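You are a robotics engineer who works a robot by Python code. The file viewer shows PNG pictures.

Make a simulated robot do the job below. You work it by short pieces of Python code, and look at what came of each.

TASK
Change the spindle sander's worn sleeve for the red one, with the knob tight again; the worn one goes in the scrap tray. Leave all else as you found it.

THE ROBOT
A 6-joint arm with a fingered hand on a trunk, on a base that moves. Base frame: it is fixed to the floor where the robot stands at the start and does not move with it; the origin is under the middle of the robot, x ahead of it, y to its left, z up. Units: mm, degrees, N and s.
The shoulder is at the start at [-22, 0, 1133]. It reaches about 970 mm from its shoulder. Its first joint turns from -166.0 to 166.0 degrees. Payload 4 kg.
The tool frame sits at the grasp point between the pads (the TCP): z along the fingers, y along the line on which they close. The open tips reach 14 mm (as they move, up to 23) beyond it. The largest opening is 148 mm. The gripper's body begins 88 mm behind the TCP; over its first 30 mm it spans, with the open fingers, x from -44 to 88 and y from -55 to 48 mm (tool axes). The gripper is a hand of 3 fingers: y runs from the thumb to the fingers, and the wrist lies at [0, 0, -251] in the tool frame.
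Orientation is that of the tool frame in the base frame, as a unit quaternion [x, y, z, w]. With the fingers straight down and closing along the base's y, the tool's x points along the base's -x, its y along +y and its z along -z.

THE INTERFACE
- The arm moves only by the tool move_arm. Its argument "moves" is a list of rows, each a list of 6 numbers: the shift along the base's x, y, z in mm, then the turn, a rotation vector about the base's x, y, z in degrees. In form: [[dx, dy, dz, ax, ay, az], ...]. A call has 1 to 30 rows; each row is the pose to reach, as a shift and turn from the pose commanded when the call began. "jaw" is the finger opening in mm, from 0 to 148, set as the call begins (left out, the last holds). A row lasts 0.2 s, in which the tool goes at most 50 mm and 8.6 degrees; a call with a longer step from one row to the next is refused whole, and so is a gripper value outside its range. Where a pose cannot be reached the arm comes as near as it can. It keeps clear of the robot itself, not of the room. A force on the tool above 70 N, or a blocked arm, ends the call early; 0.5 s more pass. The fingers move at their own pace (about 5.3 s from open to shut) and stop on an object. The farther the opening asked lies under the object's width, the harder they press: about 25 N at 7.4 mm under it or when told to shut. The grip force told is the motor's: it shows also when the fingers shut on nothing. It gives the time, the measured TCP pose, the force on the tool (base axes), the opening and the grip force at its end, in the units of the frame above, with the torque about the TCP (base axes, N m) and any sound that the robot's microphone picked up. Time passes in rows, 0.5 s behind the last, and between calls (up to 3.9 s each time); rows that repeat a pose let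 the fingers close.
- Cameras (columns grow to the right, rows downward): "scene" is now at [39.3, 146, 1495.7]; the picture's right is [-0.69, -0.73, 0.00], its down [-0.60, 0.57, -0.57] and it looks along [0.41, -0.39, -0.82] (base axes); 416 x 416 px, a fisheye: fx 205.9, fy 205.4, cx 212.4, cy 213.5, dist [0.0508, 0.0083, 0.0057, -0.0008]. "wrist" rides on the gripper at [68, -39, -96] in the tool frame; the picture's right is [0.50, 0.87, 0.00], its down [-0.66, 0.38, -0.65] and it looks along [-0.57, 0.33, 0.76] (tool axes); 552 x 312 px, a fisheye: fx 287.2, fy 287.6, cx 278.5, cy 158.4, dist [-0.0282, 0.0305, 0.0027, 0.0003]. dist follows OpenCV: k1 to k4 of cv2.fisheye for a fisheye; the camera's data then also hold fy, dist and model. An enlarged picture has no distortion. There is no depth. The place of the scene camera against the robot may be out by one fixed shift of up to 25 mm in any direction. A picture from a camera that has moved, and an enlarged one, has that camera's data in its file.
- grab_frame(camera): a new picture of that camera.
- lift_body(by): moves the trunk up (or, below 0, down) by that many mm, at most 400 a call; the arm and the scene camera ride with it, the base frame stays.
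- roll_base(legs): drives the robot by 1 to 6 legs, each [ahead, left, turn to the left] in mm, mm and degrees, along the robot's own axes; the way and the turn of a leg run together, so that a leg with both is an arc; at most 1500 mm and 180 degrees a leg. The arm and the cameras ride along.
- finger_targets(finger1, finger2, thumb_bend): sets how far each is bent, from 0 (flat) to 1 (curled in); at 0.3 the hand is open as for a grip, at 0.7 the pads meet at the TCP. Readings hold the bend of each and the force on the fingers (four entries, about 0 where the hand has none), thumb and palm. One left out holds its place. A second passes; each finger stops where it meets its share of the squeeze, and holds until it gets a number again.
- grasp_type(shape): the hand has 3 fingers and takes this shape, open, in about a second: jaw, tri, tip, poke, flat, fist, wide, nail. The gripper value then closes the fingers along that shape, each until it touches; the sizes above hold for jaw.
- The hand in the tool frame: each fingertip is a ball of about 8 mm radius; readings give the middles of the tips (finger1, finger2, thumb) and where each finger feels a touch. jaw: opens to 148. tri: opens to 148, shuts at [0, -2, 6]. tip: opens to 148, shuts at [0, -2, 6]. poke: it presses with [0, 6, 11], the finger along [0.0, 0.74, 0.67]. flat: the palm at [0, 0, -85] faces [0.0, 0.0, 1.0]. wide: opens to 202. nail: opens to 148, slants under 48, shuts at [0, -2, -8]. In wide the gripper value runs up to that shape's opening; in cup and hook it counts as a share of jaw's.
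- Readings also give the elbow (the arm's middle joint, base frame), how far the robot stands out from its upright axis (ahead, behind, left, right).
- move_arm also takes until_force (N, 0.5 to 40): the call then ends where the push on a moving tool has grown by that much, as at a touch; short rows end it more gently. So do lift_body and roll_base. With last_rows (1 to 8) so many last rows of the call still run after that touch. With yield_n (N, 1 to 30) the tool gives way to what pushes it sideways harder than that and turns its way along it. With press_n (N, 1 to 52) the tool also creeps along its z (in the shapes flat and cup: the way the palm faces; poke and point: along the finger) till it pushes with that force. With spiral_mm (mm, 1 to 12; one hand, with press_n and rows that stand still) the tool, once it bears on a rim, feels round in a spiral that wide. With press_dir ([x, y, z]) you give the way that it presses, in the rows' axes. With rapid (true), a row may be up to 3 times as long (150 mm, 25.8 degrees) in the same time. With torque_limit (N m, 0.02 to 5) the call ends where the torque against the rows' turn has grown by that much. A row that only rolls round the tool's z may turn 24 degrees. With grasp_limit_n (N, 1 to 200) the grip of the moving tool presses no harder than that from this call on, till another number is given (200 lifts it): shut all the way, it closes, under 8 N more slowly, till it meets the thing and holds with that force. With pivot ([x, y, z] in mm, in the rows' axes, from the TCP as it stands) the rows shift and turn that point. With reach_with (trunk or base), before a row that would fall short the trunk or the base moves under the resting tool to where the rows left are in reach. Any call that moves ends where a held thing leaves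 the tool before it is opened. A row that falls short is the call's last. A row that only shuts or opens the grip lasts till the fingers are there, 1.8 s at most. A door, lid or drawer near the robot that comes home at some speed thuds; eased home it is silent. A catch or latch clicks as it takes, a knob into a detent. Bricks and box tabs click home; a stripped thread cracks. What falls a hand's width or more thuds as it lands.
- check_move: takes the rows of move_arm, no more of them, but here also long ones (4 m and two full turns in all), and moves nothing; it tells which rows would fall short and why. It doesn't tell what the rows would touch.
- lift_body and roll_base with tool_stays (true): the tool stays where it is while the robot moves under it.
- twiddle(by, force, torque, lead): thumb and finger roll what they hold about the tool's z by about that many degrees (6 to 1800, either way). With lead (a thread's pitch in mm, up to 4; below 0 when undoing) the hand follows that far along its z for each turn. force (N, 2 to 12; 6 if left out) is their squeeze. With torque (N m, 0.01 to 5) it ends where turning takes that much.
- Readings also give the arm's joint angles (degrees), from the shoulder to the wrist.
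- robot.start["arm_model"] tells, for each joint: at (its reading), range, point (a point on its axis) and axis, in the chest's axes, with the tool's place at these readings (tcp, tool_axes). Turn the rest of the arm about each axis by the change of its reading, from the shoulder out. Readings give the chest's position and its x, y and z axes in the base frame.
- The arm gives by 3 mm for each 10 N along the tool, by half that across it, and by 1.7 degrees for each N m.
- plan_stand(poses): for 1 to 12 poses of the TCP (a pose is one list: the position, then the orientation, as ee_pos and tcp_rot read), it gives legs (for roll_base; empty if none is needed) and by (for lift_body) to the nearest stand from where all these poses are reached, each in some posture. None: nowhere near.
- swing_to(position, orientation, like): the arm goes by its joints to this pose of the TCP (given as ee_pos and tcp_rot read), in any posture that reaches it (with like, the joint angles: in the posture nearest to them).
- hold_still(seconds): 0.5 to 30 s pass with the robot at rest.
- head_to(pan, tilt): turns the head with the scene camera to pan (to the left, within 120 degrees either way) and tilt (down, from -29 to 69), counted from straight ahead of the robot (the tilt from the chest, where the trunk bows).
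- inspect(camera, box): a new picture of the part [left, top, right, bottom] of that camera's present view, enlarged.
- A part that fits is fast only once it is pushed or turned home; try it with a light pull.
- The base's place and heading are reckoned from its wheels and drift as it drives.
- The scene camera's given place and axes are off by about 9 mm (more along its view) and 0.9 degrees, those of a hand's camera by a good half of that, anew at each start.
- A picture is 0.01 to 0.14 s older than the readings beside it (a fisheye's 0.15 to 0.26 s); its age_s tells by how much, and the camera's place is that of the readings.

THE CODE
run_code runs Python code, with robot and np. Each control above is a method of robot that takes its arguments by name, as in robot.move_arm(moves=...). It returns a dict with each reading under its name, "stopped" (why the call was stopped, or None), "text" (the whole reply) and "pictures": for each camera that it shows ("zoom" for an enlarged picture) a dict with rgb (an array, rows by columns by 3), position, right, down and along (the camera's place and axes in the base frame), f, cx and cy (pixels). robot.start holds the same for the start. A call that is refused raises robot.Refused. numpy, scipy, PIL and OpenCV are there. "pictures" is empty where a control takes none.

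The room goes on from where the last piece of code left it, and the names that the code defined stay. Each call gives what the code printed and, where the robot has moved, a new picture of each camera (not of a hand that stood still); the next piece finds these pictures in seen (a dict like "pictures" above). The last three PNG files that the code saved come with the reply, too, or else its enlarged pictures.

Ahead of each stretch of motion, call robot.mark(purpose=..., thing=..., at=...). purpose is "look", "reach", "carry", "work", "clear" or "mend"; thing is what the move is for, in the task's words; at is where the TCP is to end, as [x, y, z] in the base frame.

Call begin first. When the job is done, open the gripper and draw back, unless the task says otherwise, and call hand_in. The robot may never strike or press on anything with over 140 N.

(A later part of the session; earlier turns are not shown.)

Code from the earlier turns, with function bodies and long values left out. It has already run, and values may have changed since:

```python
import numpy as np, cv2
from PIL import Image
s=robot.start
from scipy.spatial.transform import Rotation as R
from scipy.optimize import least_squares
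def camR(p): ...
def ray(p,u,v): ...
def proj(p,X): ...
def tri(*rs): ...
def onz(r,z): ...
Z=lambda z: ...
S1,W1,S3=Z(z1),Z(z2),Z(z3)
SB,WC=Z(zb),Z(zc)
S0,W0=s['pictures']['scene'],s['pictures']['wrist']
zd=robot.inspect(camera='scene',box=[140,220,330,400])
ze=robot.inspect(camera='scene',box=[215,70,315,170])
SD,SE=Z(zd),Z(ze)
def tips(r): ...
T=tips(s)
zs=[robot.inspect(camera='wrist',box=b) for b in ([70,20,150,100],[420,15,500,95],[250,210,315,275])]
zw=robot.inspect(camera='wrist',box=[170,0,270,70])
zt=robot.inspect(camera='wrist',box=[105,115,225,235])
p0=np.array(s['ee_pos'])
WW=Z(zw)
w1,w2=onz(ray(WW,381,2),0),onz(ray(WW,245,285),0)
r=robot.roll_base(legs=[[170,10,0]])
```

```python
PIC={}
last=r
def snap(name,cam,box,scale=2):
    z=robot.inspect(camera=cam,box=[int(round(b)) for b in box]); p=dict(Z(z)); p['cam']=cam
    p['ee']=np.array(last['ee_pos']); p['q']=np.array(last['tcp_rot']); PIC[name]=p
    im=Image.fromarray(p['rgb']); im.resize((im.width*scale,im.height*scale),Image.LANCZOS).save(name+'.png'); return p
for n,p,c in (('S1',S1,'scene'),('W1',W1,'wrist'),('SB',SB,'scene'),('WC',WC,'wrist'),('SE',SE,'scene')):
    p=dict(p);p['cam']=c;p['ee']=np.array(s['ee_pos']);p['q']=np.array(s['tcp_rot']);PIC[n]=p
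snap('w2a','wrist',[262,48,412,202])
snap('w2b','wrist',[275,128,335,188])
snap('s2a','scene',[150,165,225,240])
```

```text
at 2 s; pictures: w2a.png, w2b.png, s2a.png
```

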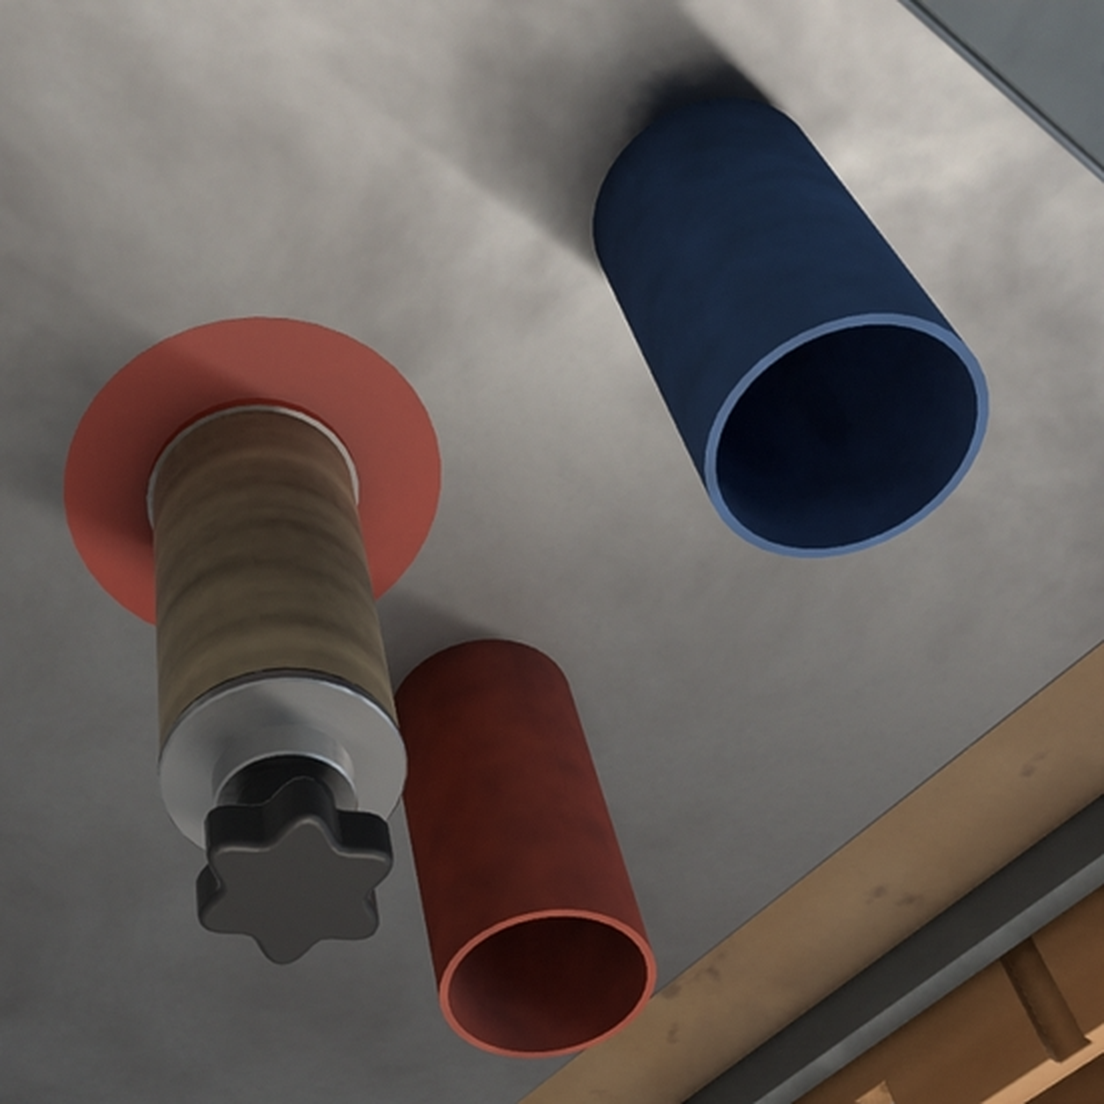

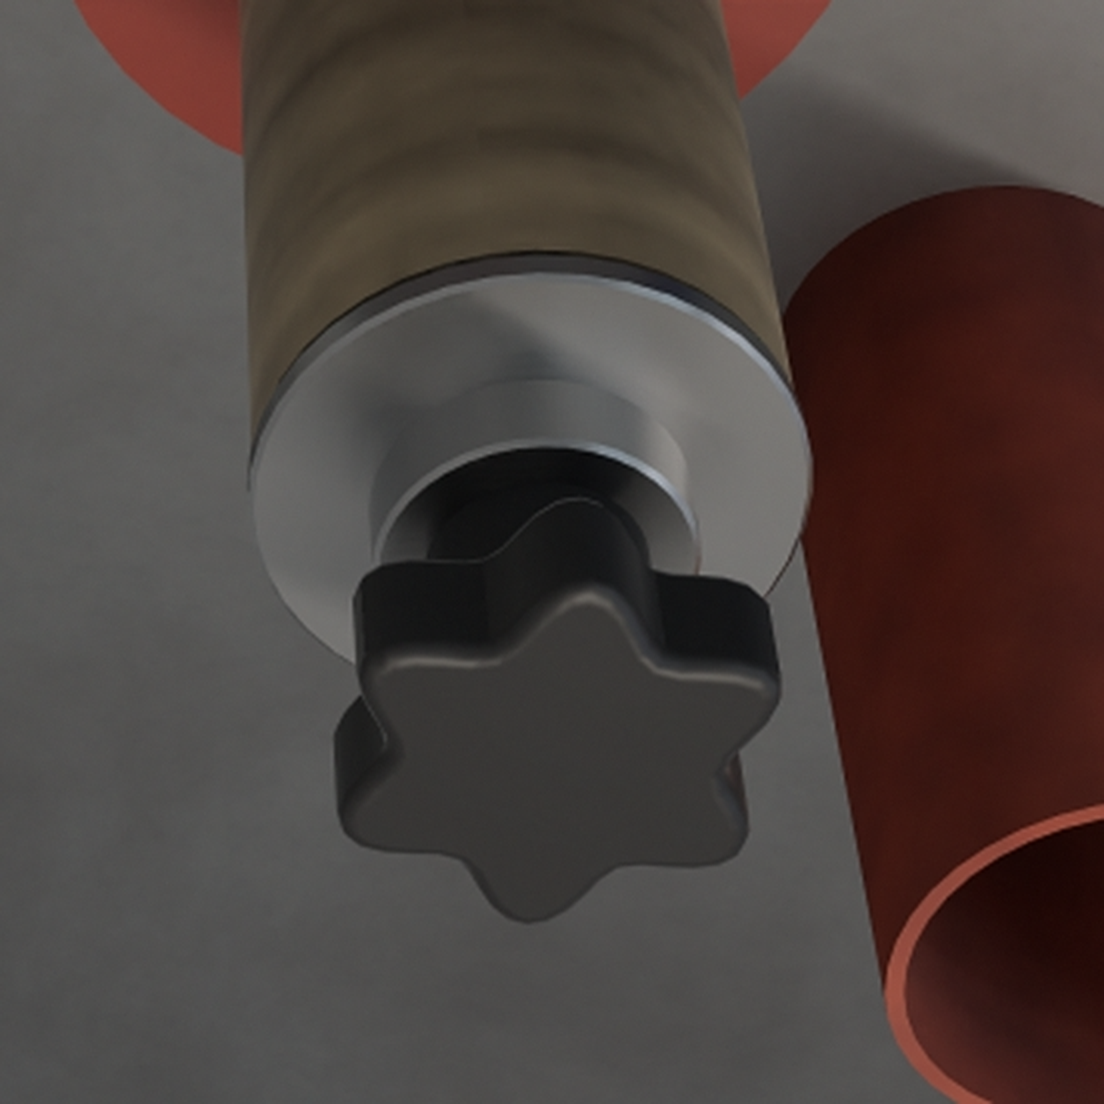

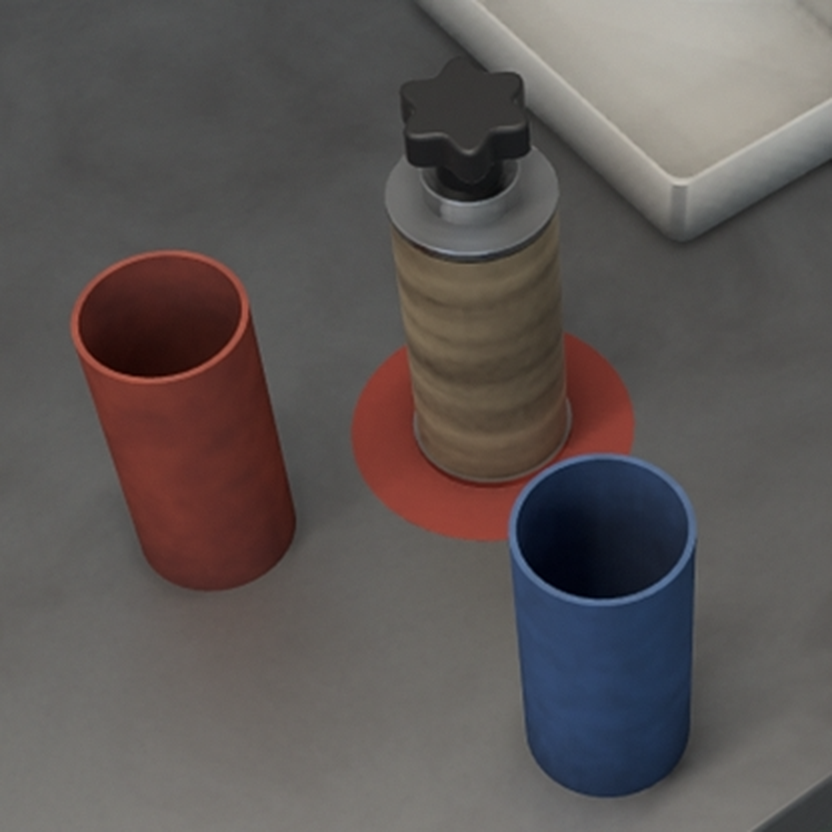

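```python
from scipy.ndimage import map_coordinates, gaussian_filter
def chan(rgb,kind):
    a=rgb.astype(float)
    if kind=='red': return (a[...,0]-a[...,1])
    if kind=='blue': return a[...,2]-a[...,0]
    return a.mean(2)
def edge_refine(p,pts,kind,pol,w=4,minv=2.0,keep=None):
    # pts: closed curve; pol=+1 brighter outward
    I=gaussian_filter(chan(p['rgb'],kind),0.7)
    t=np.roll(pts,-1,0)-np.roll(pts,1,0); n=np.c_[t[:,1],-t[:,0]]; n/=np.linalg.norm(n,axis=1)[:,None]
    if np.mean(np.sum(n*(pts-pts.mean(0)),1))<0: n=-n
    ss=np.arange(-w,w+.01,.25); out=[]
    for i,(a,b) in enumerate(zip(pts,n)):
        if keep is not None and not keep[i]: continue
        q=a+ss[:,None]*b
        if q.min()<1 or q[:,0].max()>I.shape[1]-2 or q[:,1].max()>I.shape[0]-2: continue
        v=map_coordinates(I,[q[:,1],q[:,0]],order=3,prefilter=False); g=np.gradient(v,.25); g=np.abs(g) if pol==0 else g*pol
        k=g.argmax()
        if 0<k<len(ss)-1 and g[k]>minv:
            dk=.5*(g[k-1]-g[k+1])/(g[k-1]-2*g[k]+g[k+1]); out.append(a+(ss[k]+.25*dk)*b)
    return np.array(out)
def ell_pts(e,n=90):
    (x,y),(a,b),an=e; t=np.linspace(0,2*np.pi,n,endpoint=False); an=np.radians(an)
    return np.c_[x+a/2*np.cos(t)*np.cos(an)-b/2*np.sin(t)*np.sin(an), y+a/2*np.cos(t)*np.sin(an)+b/2*np.sin(t)*np.cos(an)]
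def ell_edge(name,pts2,kind,pol,w=3,minv=2):
    p=PIC[name]; e=cv2.fitEllipseDirect(np.array(pts2,np.float32))
    for it in range(3):
        E=edge_refine(p,ell_pts(e),kind,pol,w if it==0 else 2,minv)
        for k in range(4):
            d=np.min(np.linalg.norm(E[:,None]-ell_pts(e,3000)[None],axis=2),1)
            G=E[d<max(0.4,2.5*np.median(d))]; e=cv2.fitEllipseDirect(G.astype(np.float32))
    print(name,len(G),np.round(np.median(d),2),np.round(e[0],1),np.round(e[1],1)); return G
h=lambda L:[(a/2-.25,b/2-.25) for a,b in L]
OBS=[] # (pic, circle, pts)
OBS.append(('w2a','ring',ell_edge('w2a',h([(65,490),(120,367),(260,317),(400,378),(441,470),(400,577),(110,595)]),'red',-1,minv=6)))
OBS.append(('w2a','blue',ell_edge('w2a',h([(717,465),(770,362),(880,324),(977,400),(920,507),(815,548)]),'g',1)))
OBS.append(('w2a','red',ell_edge('w2a',h([(448,995),(485,938),(565,916),(647,972),(605,1031),(530,1051)]),'g',1)))
OBS.append(('s2a','ring',ell_edge('s2a',h([(352,432),(385,362),(600,352),(634,425),(470,540),(385,505)]),'red',-1,minv=6)))
OBS.append(('s2a','blue',ell_edge('s2a',h([(517,533),(545,477),(603,459),(688,527),(660,581),(603,599)]),'g',1)))
OBS.append(('s2a','red',ell_edge('s2a',h([(79,325),(110,273),(170,256),(242,308),(210,361),(150,377)]),'g',1)))
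OBS.append(('W1','ring',ell_edge('W1',[(91,191),(120,144),(183,127),(250,150),(274,195),(250,240),(110,235)],'red',-1,minv=6)))
OBS.append(('W1','blue',ell_edge('W1',[(353,246),(372,215),(415,202),(470,236),(452,268),(410,282)],'g',1)))
OBS.append(('S1','blue',ell_edge('S1',[(220,265),(230,249),(249,245),(274,262),(265,277),(246,282)],'g',1,w=2)))
OBS.append(('S1','red',ell_edge('S1',[(87,206),(97,191),(118,185),(140,199),(130,215),(110,220)],'g',1,w=2)))
PTS=[('SB','knob',h([(376,270)])[0],1.5),('WC','knob',h([(538,750)])[0],1.5),('w2b','knob',h([(558,759)])[0],1.5),('s2a','knob',h([(463,105)])[0],1.5)]
stand0={'S1','W1','SB','WC'}
P0=dict(wt=np.zeros(3),wr=np.zeros(3),st=np.zeros(3),sr=np.zeros(3),b=np.zeros(3),
        sp=np.array([620.,-140]),zt=np.array([826.]),rr=np.array([50.]),red=np.array([650.,-35]),blue=np.array([490.,-83]),zs=np.array([950.]),ri=np.array([26.]),zk=np.array([997.]))
PRI=dict(wt=3.5,wr=0.4,st=16,sr=0.6,b=np.array([4,4,0.3]))
def fix(p,P=None,name=None):
    P=P or PAR
    q=dict(p); M=camR(p); pos=np.array(p['position'],float)
    if p['cam']=='wrist':
        pos=pos+M@P['wt']; M=M@R.from_rotvec(P['wr'],degrees=True).as_matrix()
    else:
        pos=pos+P['st']; M=M@R.from_rotvec(P['sr'],degrees=True).as_matrix()
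    if name in stand0:
        B=R.from_euler('z',P['b'][2],degrees=True).as_matrix(); pos=B@pos+[P['b'][0],P['b'][1],0]; M=B@M
    q['position']=pos;q['right'],q['down'],q['along']=M.T; return q
def rays(p,E):
    d=np.c_[(E[:,0]-p['cx'])/p['f'],(E[:,1]-p['cy'])/p['f'],np.ones(len(E))]@camR(p).T; return d
def circ_res(p,E,c,rad):
    d=rays(p,E); t=(c[2]-p['position'][2])/d[:,2]; X=p['position']+d*t[:,None]
    return (np.linalg.norm(X[:,:2]-c[:2],axis=1)-rad)
def circ(P,n):
    if n=='ring': return np.r_[P['sp'],P['zt']],P['rr'][0]
    if n in('red','blue'): return np.r_[P[n],P['zs']],P['ri'][0]
    if n=='washer': return np.r_[P['wa'],P['zw']],P['rw'][0]
FT=[('SE',T[0],h([(392,717)])[0],2),('SE',T[1],h([(123,561)])[0],2)]
def resid(P,verbose=False):
    o=[]
    for n,c,E in OBS:
        p=fix(PIC[n],P,n); cc,rad=circ(P,c); e=circ_res(p,E,cc,rad)
        sig=0.15+np.linalg.norm(cc-p['position'])*0.0005
        o.append(e/sig/np.sqrt(len(E)/5))
        if verbose: print(n,c,'rms mm %.2f'%np.sqrt(np.mean(e**2)))
    for n,c,uv,sg in PTS:
        e=proj(fix(PIC[n],P,n),np.r_[P['sp'],P['zk']])[0]-uv; o.append(e/sg/2)
        if verbose: print(n,c,e)
    for n,X,uv,sg in FT:
        e=proj(fix(PIC[n],P),X)[0]-uv; o.append(e/sg)
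        if verbose: print(n,'tip',e)
    for k,v in PRI.items(): o.append(P[k]/v)
    return np.concatenate(o)
def solve(P0,verbose=True):
    ks=list(P0); ix=np.cumsum([0]+[len(P0[k]) for k in ks])
    un=lambda x:{k:x[ix[i]:ix[i+1]] for i,k in enumerate(ks)}
    so=least_squares(lambda x:resid(un(x)),np.concatenate([P0[k] for k in ks]),x_scale='jac')
    P=un(so.x); sd=un(np.sqrt(np.diag(np.linalg.pinv(so.jac.T@so.jac))))
    if verbose: resid(P,True)
    for k in ks: print(k,P[k],'+-',sd[k])
    return P
PAR=solve(P0)
```

```text
w2a 72 0.07 [125.7 240.3] [163.4 189.3]
w2a 90 0.05 [422.9 217.9] [102.5 138.7]
w2a 90 0.04 [273.4 491.7] [ 66.6 100.7]
s2a 56 0.06 [245.9 214.3] [110.9 141.5]
s2a 90 0.04 [300.7 264.1] [70.  86.2]
s2a 90 0.03 [ 79.5 157.8] [60.  82.6]
W1 73 0.07 [182.1 193.7] [133.2 183.6]
W1 90 0.05 [411.4 241.8] [ 80. 117.]
S1 90 0.03 [245.9 264.1] [39. 55.]
S1 90 0.03 [113.3 202.5] [33.6 53.2]
w2a ring rms mm 0.08
w2a blue rms mm 0.06
w2a red rms mm 0.19
s2a ring rms mm 0.10
s2a blue rms mm 0.13
s2a red rms mm 0.37
W1 ring rms mm 0.11
W1 blue rms mm 0.18
S1 blue rms mm 0.33
S1 red rms mm 0.24
SB knob [-2.86  0.75]
WC knob [ 0.43 -0.1 ]
w2b knob [0.   0.36]
s2a knob [0.31 0.58]
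SE tip [-1.92 -0.07]
SE tip [ 1.03 -0.82]
wt [-2.02  5.37  2.57] +- [3.19 2.01 2.08]
wr [-0.13 -0.16  0.52] +- [0.18 0.23 0.25]
st [-20.37  -5.74  -4.9 ] +- [3.78 5.33 4.21]
sr [ 0.54  0.65 -0.86] +- [0.21 0.25 0.28]
b [ 2.65 -0.42  0.05] +- [2.19 1.53 0.13]
sp [ 603.46 -148.09] +- [3.51 2.79]
zt [844.44] +- [5.71]
rr [52.61] +- [0.69]
red [634.37 -45.44] +- [3.92 3.17]
blue [478.16 -93.58] +- [2.39 2.72]
zs [960.27] +- [4.26]
ri [25.51] +- [0.33]
zk [1005.92] +- [3.82]
at 2 s; pictures: none, as the robot has not moved
```

```python
p=fix(PIC['w2b'])
L=np.array([onz(ray(p,*uv),PAR['zk'][0]-1) for uv in h([(590,589),(777,684),(742,856),(530,922),(345,834),(367,664)])])
V=np.array([onz(ray(p,*uv),PAR['zk'][0]-1) for uv in h([(660,663),(733,762),(615,871),(462,858),(387,745),(500,652)])])
c=L.mean(0);print(c,np.linalg.norm(L-c,axis=1),np.degrees(np.arctan2(*(L-c)[:,1::-1].T)))
print(np.linalg.norm(V-c,axis=1),np.degrees(np.arctan2(*(V-c)[:,1::-1].T)))
R0=R.from_quat([0,1,0,0])
def yaw_of(r):
    return (R.from_quat(r['tcp_rot'])*R0.inv()).as_euler('ZYX',degrees=True)
def show(r):
    print('t',r['time_s'],'stop',r['stopped'],'pos',r['ee_pos'],'ypr',yaw_of(r),'F',r['ft_force'],'T',r['torque'],'gap',r['finger_gap'],'gf',r['grasp_force'],'ff',r['finger forces'],'j',r['joint angles'])
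    print('  tips',r['fingertips'],{k:v for k,v in r.items() if k not in s})
CMD=dict(p=np.array(last['ee_pos'],float),yaw=float(yaw_of(last)[0]))
def go(way,jaw=None,step=35,astep=8.3,hold=0,quiet=False,**kw):
    """way: list of (x,y,z,yaw[,step]) absolute"""
    global last
    rows=[];a=np.r_[CMD['p'],CMD['yaw']];a0=a.copy()
    for w in way:
        b=np.array(w[:4],float);st=w[4] if len(w)>4 else step
        n=int(max(1,np.ceil(np.linalg.norm(b[:3]-a[:3])/st-1e-9),np.ceil(abs(b[3]-a[3])/astep-1e-9)))
        for i in range(1,n+1):
            d=a+(b-a)*i/n-a0; rows.append([float(d[0]),float(d[1]),float(d[2]),0,0,float(d[3])])
        a=b
    rows+= [rows[-1]]*hold
    r=robot.move_arm(moves=rows,**({} if jaw is None else {'jaw':jaw}),**kw)
    last=r
    if r['stopped'] or 'press_n' in kw or 'yield_n' in kw:
        CMD['p']=np.array(r['ee_pos'],float); y=yaw_of(r)[0]
        j=r['joint angles']; est=-(j[0]+j[6])-91
        CMD['yaw']=y+360*round((est-y)/360)
    else: CMD['p']=a[:3].copy();CMD['yaw']=a[3]
    if not quiet: show(r)
    return r
print(CMD)
robot.mark(purpose='reach',thing='knob',at=[603,-148,1012])
r=go([(545,-197,1120,-125)],jaw=72)
```

```text
[ 604.38 -147.36 1004.92] [21.63 21.94 22.35 21.7  21.97 22.19] [-154.37  146.28   85.28   25.96  -34.56  -94.37]
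[15.15 16.45 15.96 15.36 16.33 15.22] [ 175.16  119.2    53.24   -3.72  -67.89 -126.19]
{'p': array([ 452.8, -274. , 1187.6]), 'yaw': 0.11447692961329096}
t 5.5 stop None pos [544.9, -198.2, 1118.3] ypr [-124.97   -0.05   -0.15] F [-0.8, -0.9, -0.2] T [-0.02, -0.04, -0.01] gap 71.8 gf 0.1 ff [0.0, 0.0, 0.1, 0.0, 0.1, 0.0] j [29.9, 6.7, 0.0, 103.4, 3.9, 63.9, 3.6]
  tips [[38.4, 22.1, 6.0], [-38.1, 21.1, 5.3], [-0.4, -43.8, 5.8]] {"joints allow a turn about the tool's z of": [160.0, -170.0]}
at 5 s; pictures: scene, wrist
```

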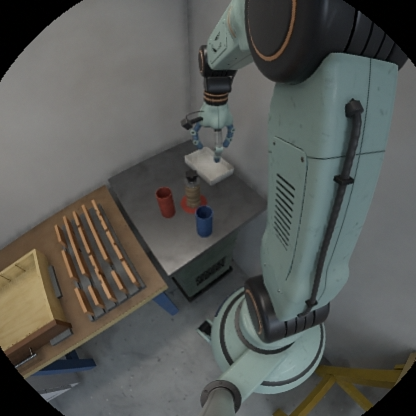

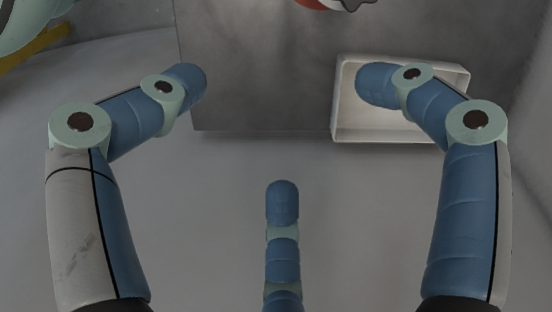

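```python
snap('s3','scene',[178,110,242,174]); T3=tips(last); print(proj(fix(PIC['s3']),T3)*2)
snap('w3','wrist',[310,0,390,50])
r=go([(603,-148,1045,-214.3)])
snap('w4','wrist',[200,20,360,180])
```

```text
[[309.23 497.82]
 [603.31 476.18]
 [497.97 653.75]]
t 8.2 stop None pos [602.6, -149.4, 1046.1] ypr [145.56  -0.03  -0.11] F [1.2, 0.4, 0.1] T [-0.02, 0.02, 0.0] gap 71.8 gf 0.1 ff [0.0, 0.1, 0.1, 0.0, 0.0, 0.0] j [20.4, 15.4, 0.0, 103.3, 3.0, 54.7, 102.5]
  tips [[38.4, 22.1, 6.0], [-38.1, 21.1, 5.3], [-0.4, -43.8, 5.8]] {"joints allow a turn about the tool's z of": [70.0, -270.0]}
at 8 s; pictures: scene, wrist, s3.png, w3.png, w4.png
```

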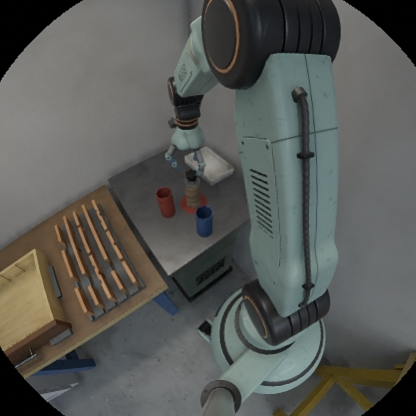

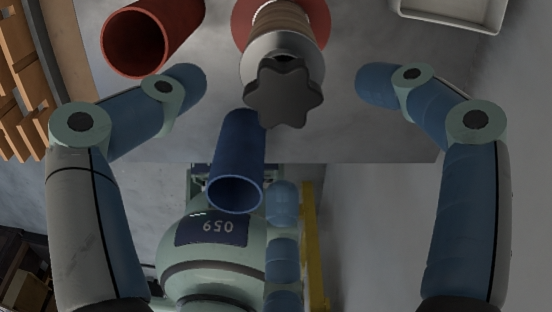

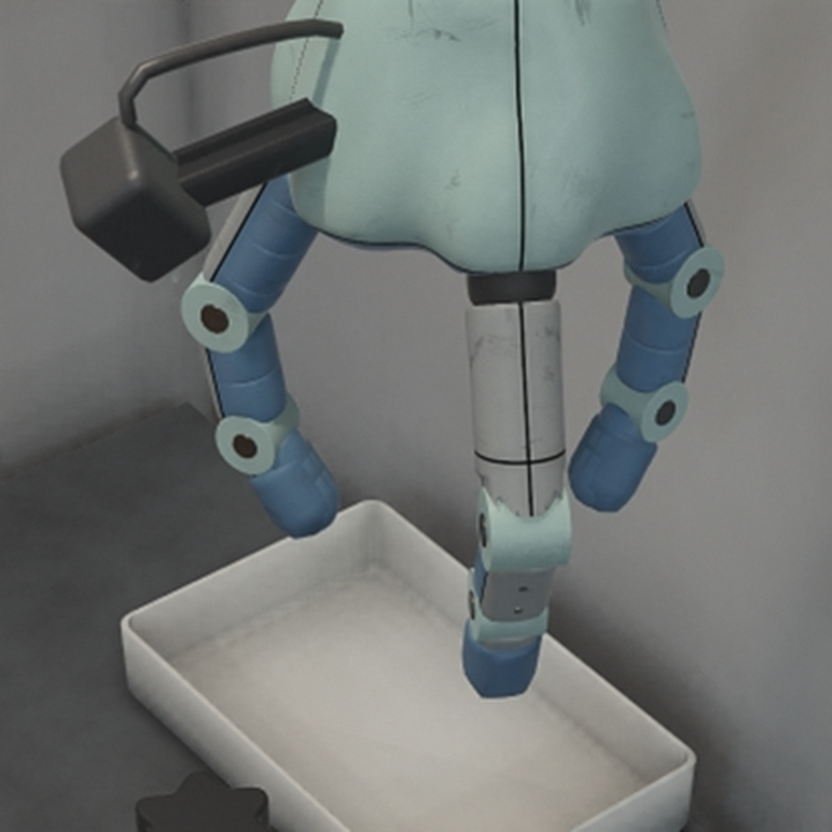

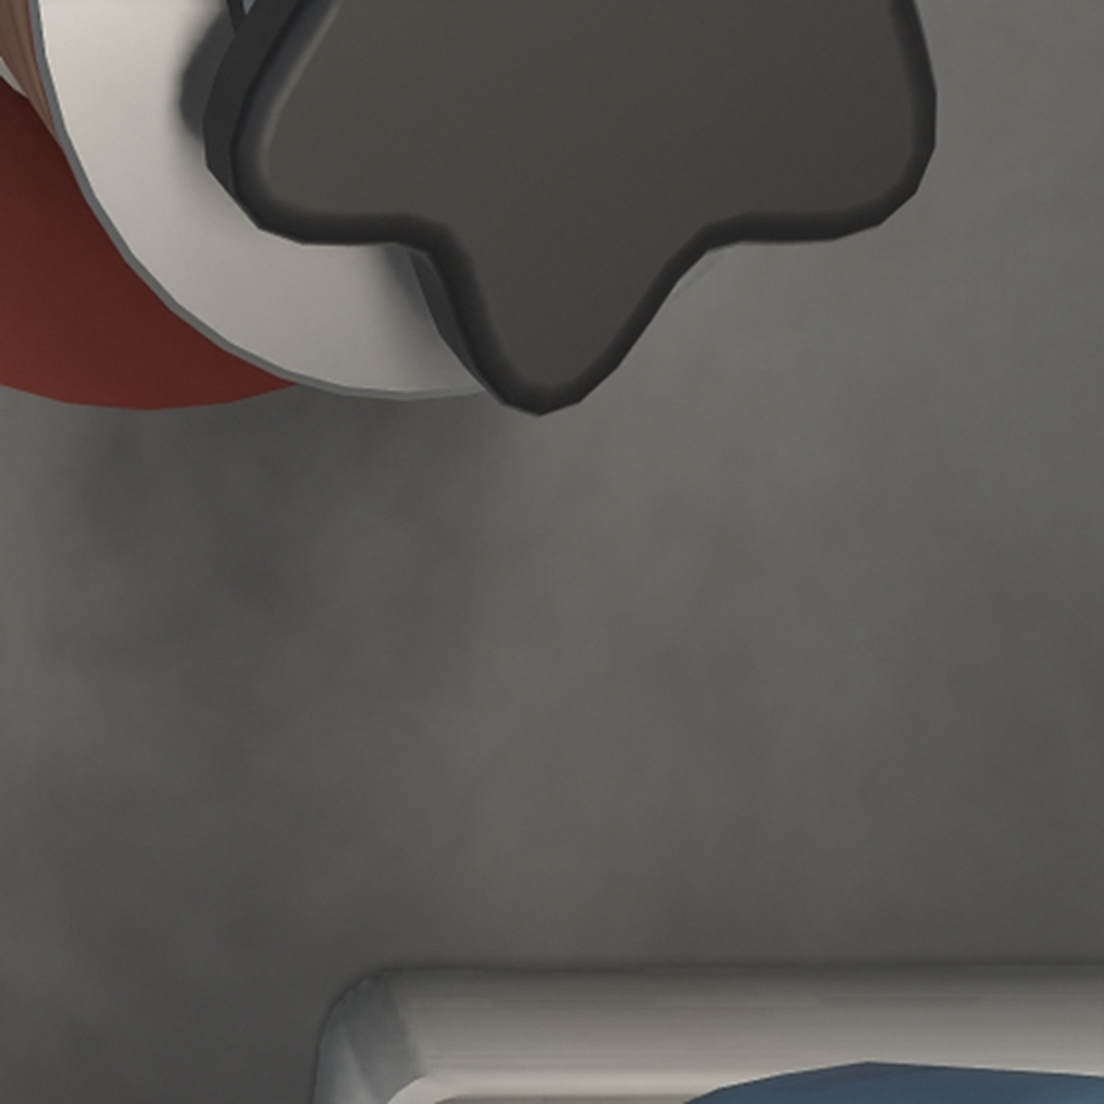

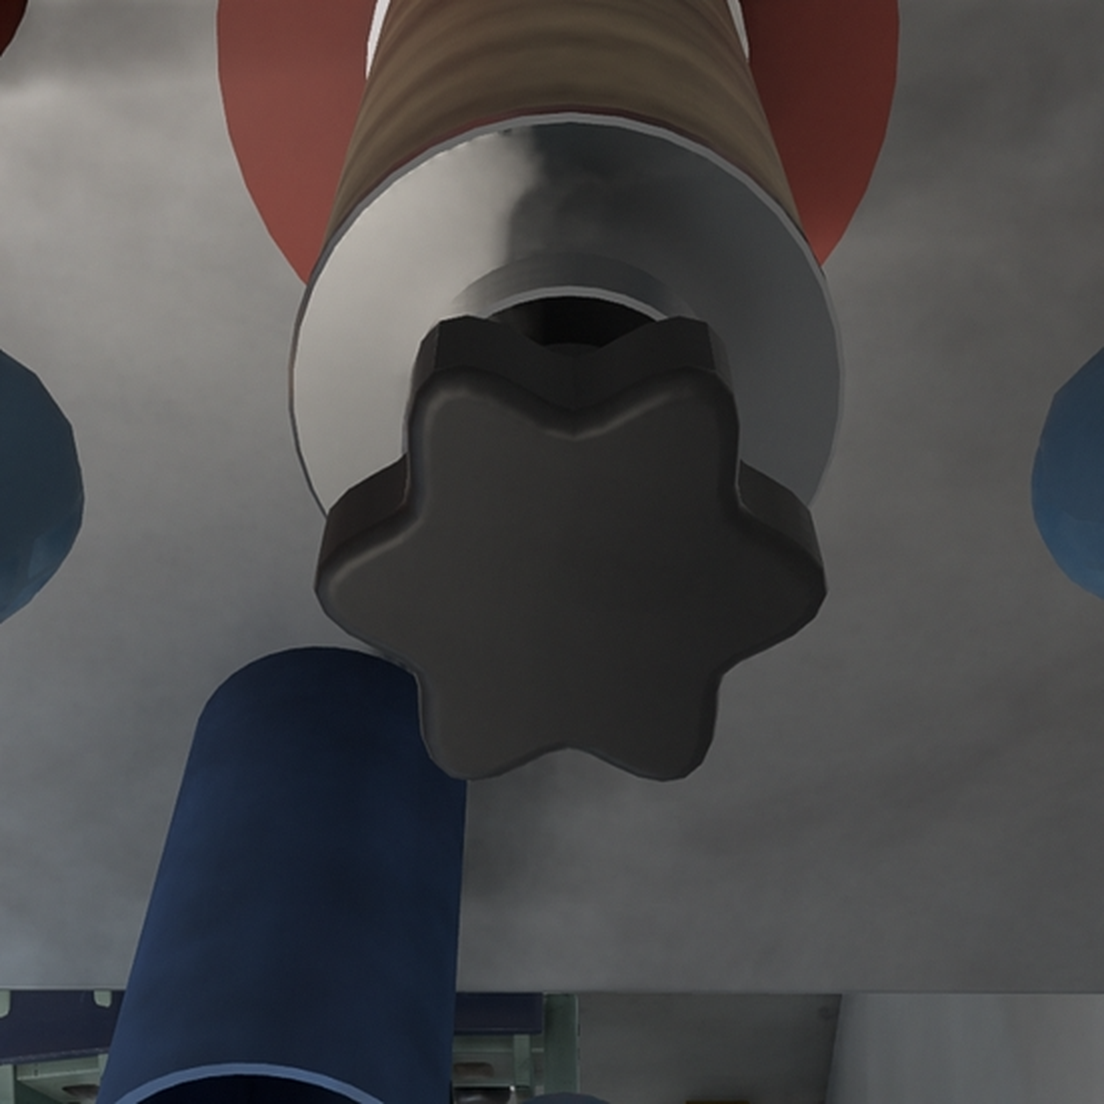

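```python
snap('w4r','wrist',[90,0,180,85]); snap('w4b','wrist',[195,155,275,235]); snap('s4','scene',[158,140,222,204]); T4=tips(last)
print(proj(fix(PIC['s4']),T4)*2)
def cpts(c,rad,n=90):
    t=np.linspace(0,2*np.pi,n,endpoint=False); return np.c_[c[0]+rad*np.cos(t),c[1]+rad*np.sin(t),np.full(n,c[2])]
def overlay(name,circs,out=None,pts=()):
    p=fix(PIC[name],PAR,name); im=cv2.resize(p['rgb'],None,fx=2,fy=2,interpolation=cv2.INTER_CUBIC)
    for c,rad in circs:
        for u,v in proj(p,cpts(c,rad))*2+.5:
            if abs(u)<5000 and abs(v)<5000: cv2.circle(im,(int(round(u)),int(round(v))),1,(0,255,0),-1)
    for X in pts:
        u,v=proj(p,X)[0]*2+.5; cv2.drawMarker(im,(int(u),int(v)),(255,255,0),cv2.MARKER_CROSS,12,1)
    Image.fromarray(im).save((out or name)+'.png')
overlay('w4r',[circ(PAR,'red')]);overlay('w4b',[circ(PAR,'blue')]);overlay('s4',[circ(PAR,'red')],pts=T4)
```

```text
[[506.36 253.79]
 [533.75 447.77]
 [270.44 371.21]]
at 8 s; pictures: w4r.png, w4b.png, s4.png
```

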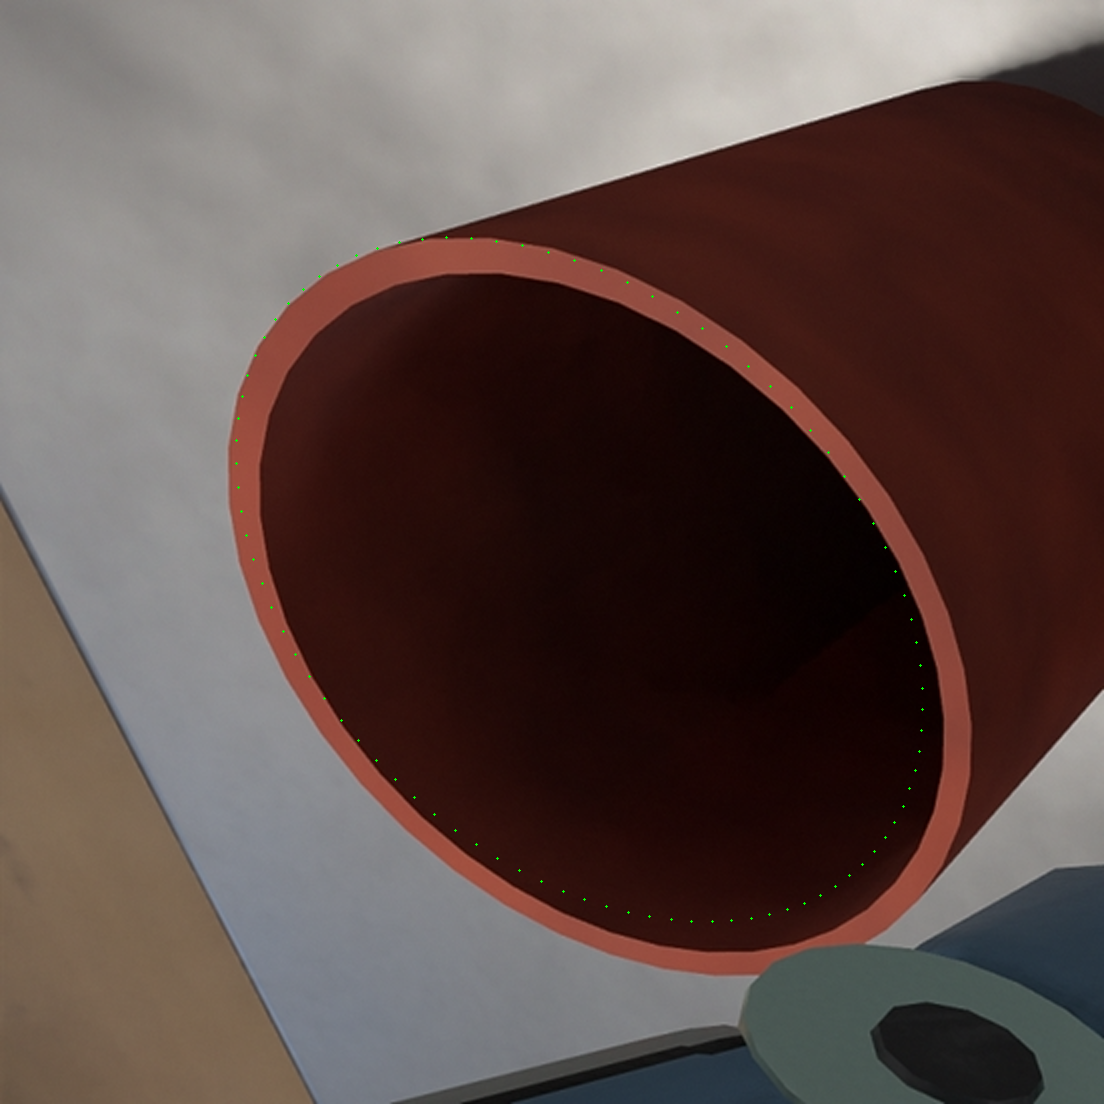

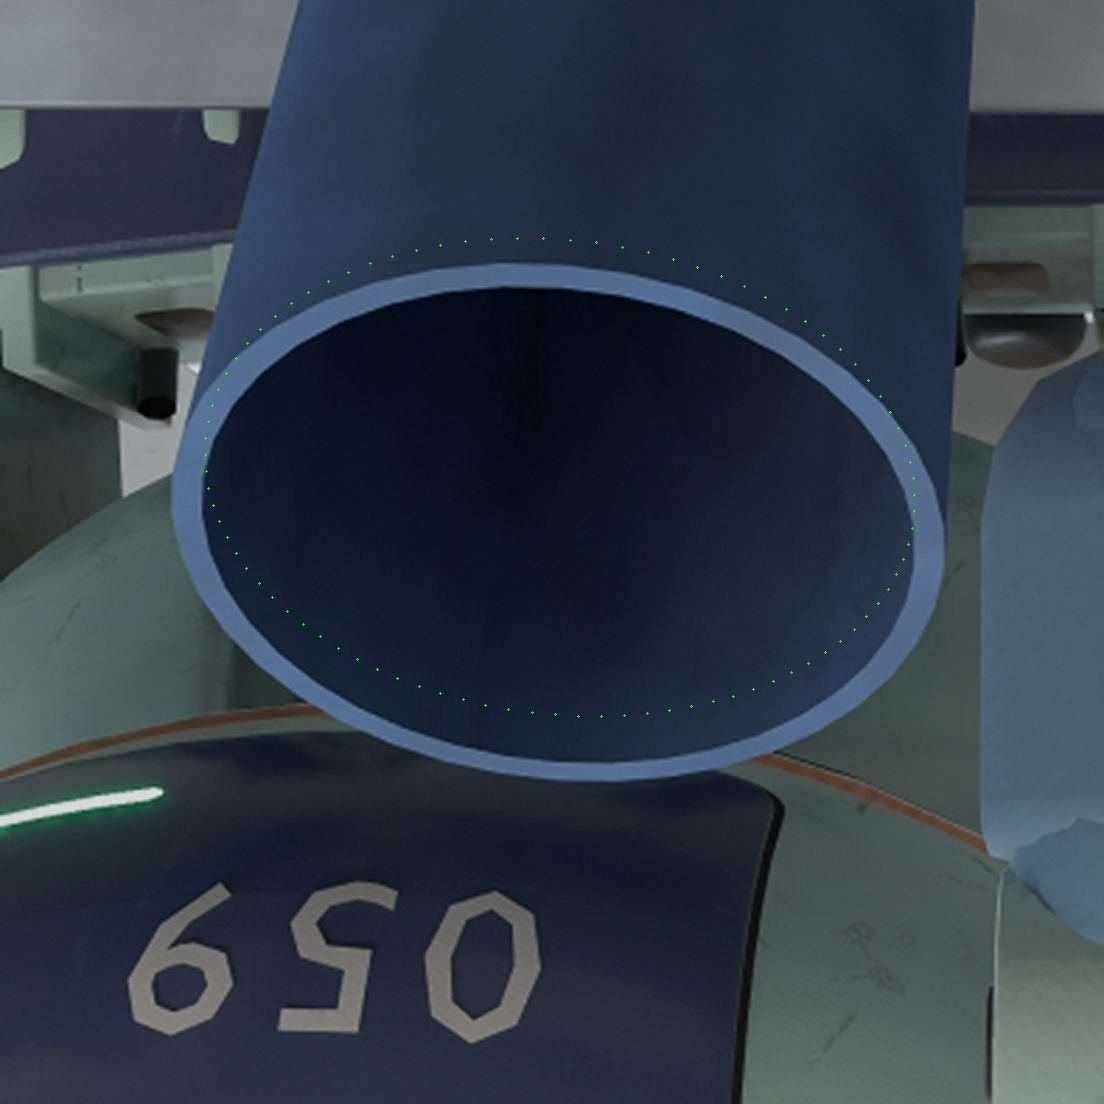

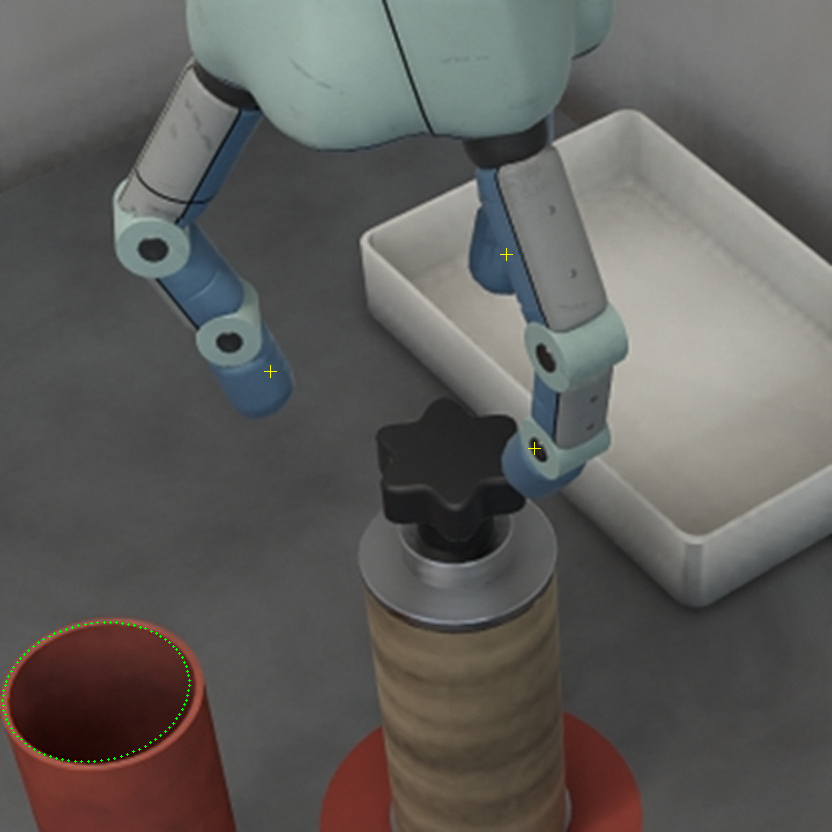

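```python
OBS.append(('w4r','red',ell_edge('w4r',h([(261,470),(320,333),(480,273),(720,355),(900,570),(944,750),(870,910),(730,951),(470,845),(300,640)]),'g',1)))
OBS.append(('w4b','blue',ell_edge('w4b',h([(203,495),(290,353),(530,288),(800,378),(915,560),(820,705),(600,762),(330,685)]),'g',1)))
OBS.append(('s4','red',ell_edge('s4',h([(8,700),(45,642),(115,624),(194,683),(160,742),(90,762)]),'g',1)))
OBS.append(('w4','ring',np.array(h([(217,20),(220,90),(243,180),(290,263),(898,20),(890,130),(862,207),(830,255)]))))
PTS+=[('w4','knob',h([(572,590)])[0],1.0),('s4','knob',h([(450,449)])[0],1.5)]
FT+=[('s3',T3[0],h([(305,502)])[0],3),('s3',T3[1],h([(604,477)])[0],3),('s3',T3[2],h([(499,661)])[0],3),('s4',T4[2],h([(260,383)])[0],3),('s4',T4[1],h([(537,463)])[0],3)]
PAR=solve(PAR)
p=fix(PIC['w4'])
L=np.array([onz(ray(p,*uv),PAR['zk'][0]) for uv in h([(440,372),(708,372),(826,588),(682,777),(458,777),(315,588)])])
c=L.mean(0);print(c,np.linalg.norm(L-c,axis=1),np.degrees(np.arctan2(*(L-c)[:,1::-1].T))%60)
p=fix(PIC['w3']);L=np.array([onz(ray(p,*uv),PAR['zk'][0]) for uv in h([(255,218),(540,415),(915,195)])]);print(np.linalg.norm(L-c,axis=1))
def fitcirc(obs,x0):
    f=lambda x:np.concatenate([circ_res(fix(PIC[n],PAR,n),np.array(E),x[:3],x[3]) for n,E in obs])
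    so=least_squares(f,x0); return so.x,np.sqrt(np.mean(so.fun**2))
print('washer top',fitcirc([('w4',h([(297,380),(330,250),(440,152),(575,123),(720,168),(820,290),(839,400),(320,503)])),('w2b',h([(255,500),(310,360),(420,293),(545,276),(700,325),(790,420),(808,490),(780,580),(310,630)]))],[603,-148,965,27]))
print('boss top',fitcirc([('w4',h([(490,318),(530,302),(575,296),(620,303),(655,320)])),('w2b',h([(383,555),(420,492),(480,457),(545,447),(620,462),(680,510),(695,560)])),('WC',h([(425,560),(470,500),(550,482),(640,505),(678,560)]))],[603,-148,975,14]))
```

```text
w4r 90 0.17 [300.4 305.9] [271.2 398.3]
w4b 90 0.14 [278.6 262.1] [235.8 357.5]
s4 90 0.05 [ 50.5 346.6] [68.8 94.3]
w2a ring rms mm 0.27
w2a blue rms mm 0.18
w2a red rms mm 0.10
s2a ring rms mm 0.22
s2a blue rms mm 0.28
s2a red rms mm 0.71
W1 ring rms mm 0.27
W1 blue rms mm 0.16
S1 blue rms mm 0.48
S1 red rms mm 0.35
w4r red rms mm 0.14
w4b blue rms mm 0.20
s4 red rms mm 0.84
w4 ring rms mm 0.28
SB knob [-1.53 -0.77]
WC knob [-3.18  1.33]
w2b knob [-0.48 -2.23]
s2a knob [ 2.36 -0.38]
w4 knob [1.03 0.19]
s4 knob [-1.96  0.84]
SE tip [1.89 2.11]
SE tip [ 1.23 -0.83]
s3 tip [-1.88  0.03]
s3 tip [-1.38  2.02]
s3 tip [-2.12  0.5 ]
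s4 tip [-2.66 -1.5 ]
s4 tip [-6.6  -2.05]
wt [-0.54  9.3   6.16] +- [0.85 0.93 0.83]
wr [ 0.28 -0.15  0.25] +- [0.09 0.18 0.21]
st [-10.29 -10.66 -12.84] +- [2.16 2.48 1.79]
sr [ 0.63  1.13 -0.89] +- [0.15 0.2  0.22]
b [ 7.81  0.6  -0.02] +- [0.59 1.38 0.13]
sp [ 598.43 -150.55] +- [0.41 0.45]
zt [854.9] +- [1.25]
rr [51.11] +- [0.17]
red [628.8  -50.51] +- [0.81 0.66]
blue [477.55 -96.67] +- [0.49 0.35]
zs [966.74] +- [1.04]
ri [24.77] +- [0.1]
zk [1012.39] +- [1.1]
[ 598.46 -150.33 1012.39] [21.12 21.1  21.06 21.27 21.18 21.21] [24.16 26.5  25.83 23.75 27.25 24.72]
[21.45 23.57 23.44]
washer top (array([ 598.33, -150.61,  976.26,   26.83]), np.float64(0.49307378569237065))
boss top (array([ 598.34, -150.1 ,  985.75,   14.78]), np.float64(0.32440094414611315))
at 8 s; pictures: none, as the robot has not moved
```

```python
LOB=[('w4',h([(440,372),(708,372),(826,588),(682,777),(458,777),(315,588)])),('w3',h([(255,218),(540,415),(915,195)])),('w2b',h([(590,589),(777,684),(742,856),(530,922),(345,834),(367,664)]))]
resid0=resid
def resid(P,verbose=False):
    o=[resid0(P,verbose)]
    for n,U in LOB:
        p=fix(PIC[n],P,n); L=np.array([onz(ray(p,*uv),P['zk'][0]-0.7) for uv in U])[:,:2]-P['sp']
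        a=np.degrees(np.arctan2(L[:,1],L[:,0])); a0=np.radians(P['th'][0]+60*np.round((a-P['th'][0])/60))
        e=L-P['rl'][0]*np.c_[np.cos(a0),np.sin(a0)]; o.append(e.ravel()/0.5)
        if verbose: print(n,'lobes',e.mean(0))
    return np.concatenate(o)
PAR=dict(PAR,th=np.array([25.5]),rl=np.array([21.2]))
FT=[(a,b,c,8) for a,b,c,d in FT]
PAR=solve(PAR)
print(last['robot x, y, heading'],last['chest position'],last['chest axes'],PIC['s4']['position'],PIC['s2a']['position'])
print('washer top',fitcirc([('w4',h([(297,380),(330,250),(440,152),(575,123),(720,168),(820,290),(839,400),(320,503)])),('w2b',h([(255,500),(310,360),(420,293),(545,276),(700,325),(790,420),(808,490),(780,580),(310,630)]))],[603,-148,965,27]))
def zat(name,uv2,xy):
    o,d=ray(fix(PIC[name],PAR,name),*h([uv2])[0]); t=np.dot(np.array(xy)-o[:2],d[:2])/np.dot(d[:2],d[:2]); return o+t*d
lob=PAR['sp']+PAR['rl'][0]*np.array([np.cos(np.radians(205.5)),np.sin(np.radians(205.5))])
print('star top/bottom',zat('WC',(543,643),lob),zat('WC',(547,553),lob),zat('w2b',(590,589),lob),zat('w2b',(580,498),lob))
```

```text
w2a ring rms mm 0.26
w2a blue rms mm 0.42
w2a red rms mm 0.14
s2a ring rms mm 0.29
s2a blue rms mm 0.35
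s2a red rms mm 0.68
W1 ring rms mm 0.30
W1 blue rms mm 0.16
S1 blue rms mm 0.56
S1 red rms mm 0.38
w4r red rms mm 0.21
w4b blue rms mm 0.45
s4 red rms mm 0.93
w4 ring rms mm 0.37
SB knob [-2.37 -1.54]
WC knob [-3.67  4.14]
w2b knob [-1.21  3.14]
s2a knob [ 1.7  -1.04]
w4 knob [0.48 2.63]
s4 knob [-2.71  0.1 ]
SE tip [-0.07  1.13]
SE tip [ 0.24 -0.43]
s3 tip [-1.91  0.46]
s3 tip [-2.75  1.88]
s3 tip [-2.43 -0.21]
s4 tip [-1.22 -1.41]
s4 tip [-5.89 -2.9 ]
w4 lobes [0.09 0.11]
w3 lobes [ 0.34 -0.71]
w2b lobes [-0.01  0.34]
wt [0.13 6.51 4.62] +- [0.49 1.25 1.41]
wr [ 0.01 -0.41  0.51] +- [0.06 0.11 0.13]
st [-12.37  -6.69  -9.75] +- [1.79 1.88 2.51]
sr [ 0.64  1.2  -0.62] +- [0.15 0.15 0.16]
b [ 5.97  1.6  -0.04] +- [0.47 1.22 0.12]
sp [ 600.02 -150.74] +- [0.25 0.27]
zt [851.93] +- [1.95]
rr [51.66] +- [0.14]
red [631.17 -50.05] +- [0.46 0.53]
blue [477.74 -95.75] +- [0.42 0.25]
zs [964.7] +- [1.85]
ri [25.06] +- [0.08]
zk [1011.28] +- [1.85]
th [25.52] +- [0.37]
rl [21.41] +- [0.14]
[171.4, 8.4, 0.1] [119.8, 10.4, 1137.0] [[0.9923, 0.0013, -0.1241], [-0.0013, 1.0, 0.0001], [0.1241, 0.0001, 0.9923]] [ 210.7  156.2 1495.7] [ 211.4  156.4 1495.7]
washer top (array([ 599.69, -150.82,  973.74,   27.16]), np.float64(0.47075971050019927))
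star top/bottom [ 580.28 -159.03 1010.52] [ 580.38 -159.26  998.36] [ 580.56 -159.79 1011.24] [ 580.52 -159.74  998.76]
at 8 s; pictures: none, as the robot has not moved
```

```python
robot.mark(purpose='reach',thing='knob',at=[600,-150.7,1010.4])
r=go([(600,-149.4,1010.4,-214.4,12)],jaw=50)
snap('s5','scene',[168,150,218,200]); overlay('s5',[],pts=tips(last))
snap('w5','wrist',[200,60,360,220])
```

```text
t 9.3 stop None pos [598.7, -150.7, 1010.7] ypr [145.81  -0.11   0.03] F [-0.1, -0.4, -0.2] T [0.03, 0.01, 0.01] gap 46.2 gf 0.1 ff [0.9, 0.4, 0.1, 0.0, 0.1, 0.1] j [20.5, 17.9, 0.0, 106.2, 3.3, 49.4, 101.8]
  tips [[22.6, 13.0, 3.7], [-22.5, 13.2, 4.6], [0.1, -28.8, 4.4]] {'touch': [[17.6, 9.6, 4.9], [-15.9, 9.4, 4.5], None], "joints allow a turn about the tool's z of": [70.0, -270.0]}
at 9 s; pictures: scene, wrist, s5.png, w5.png
```

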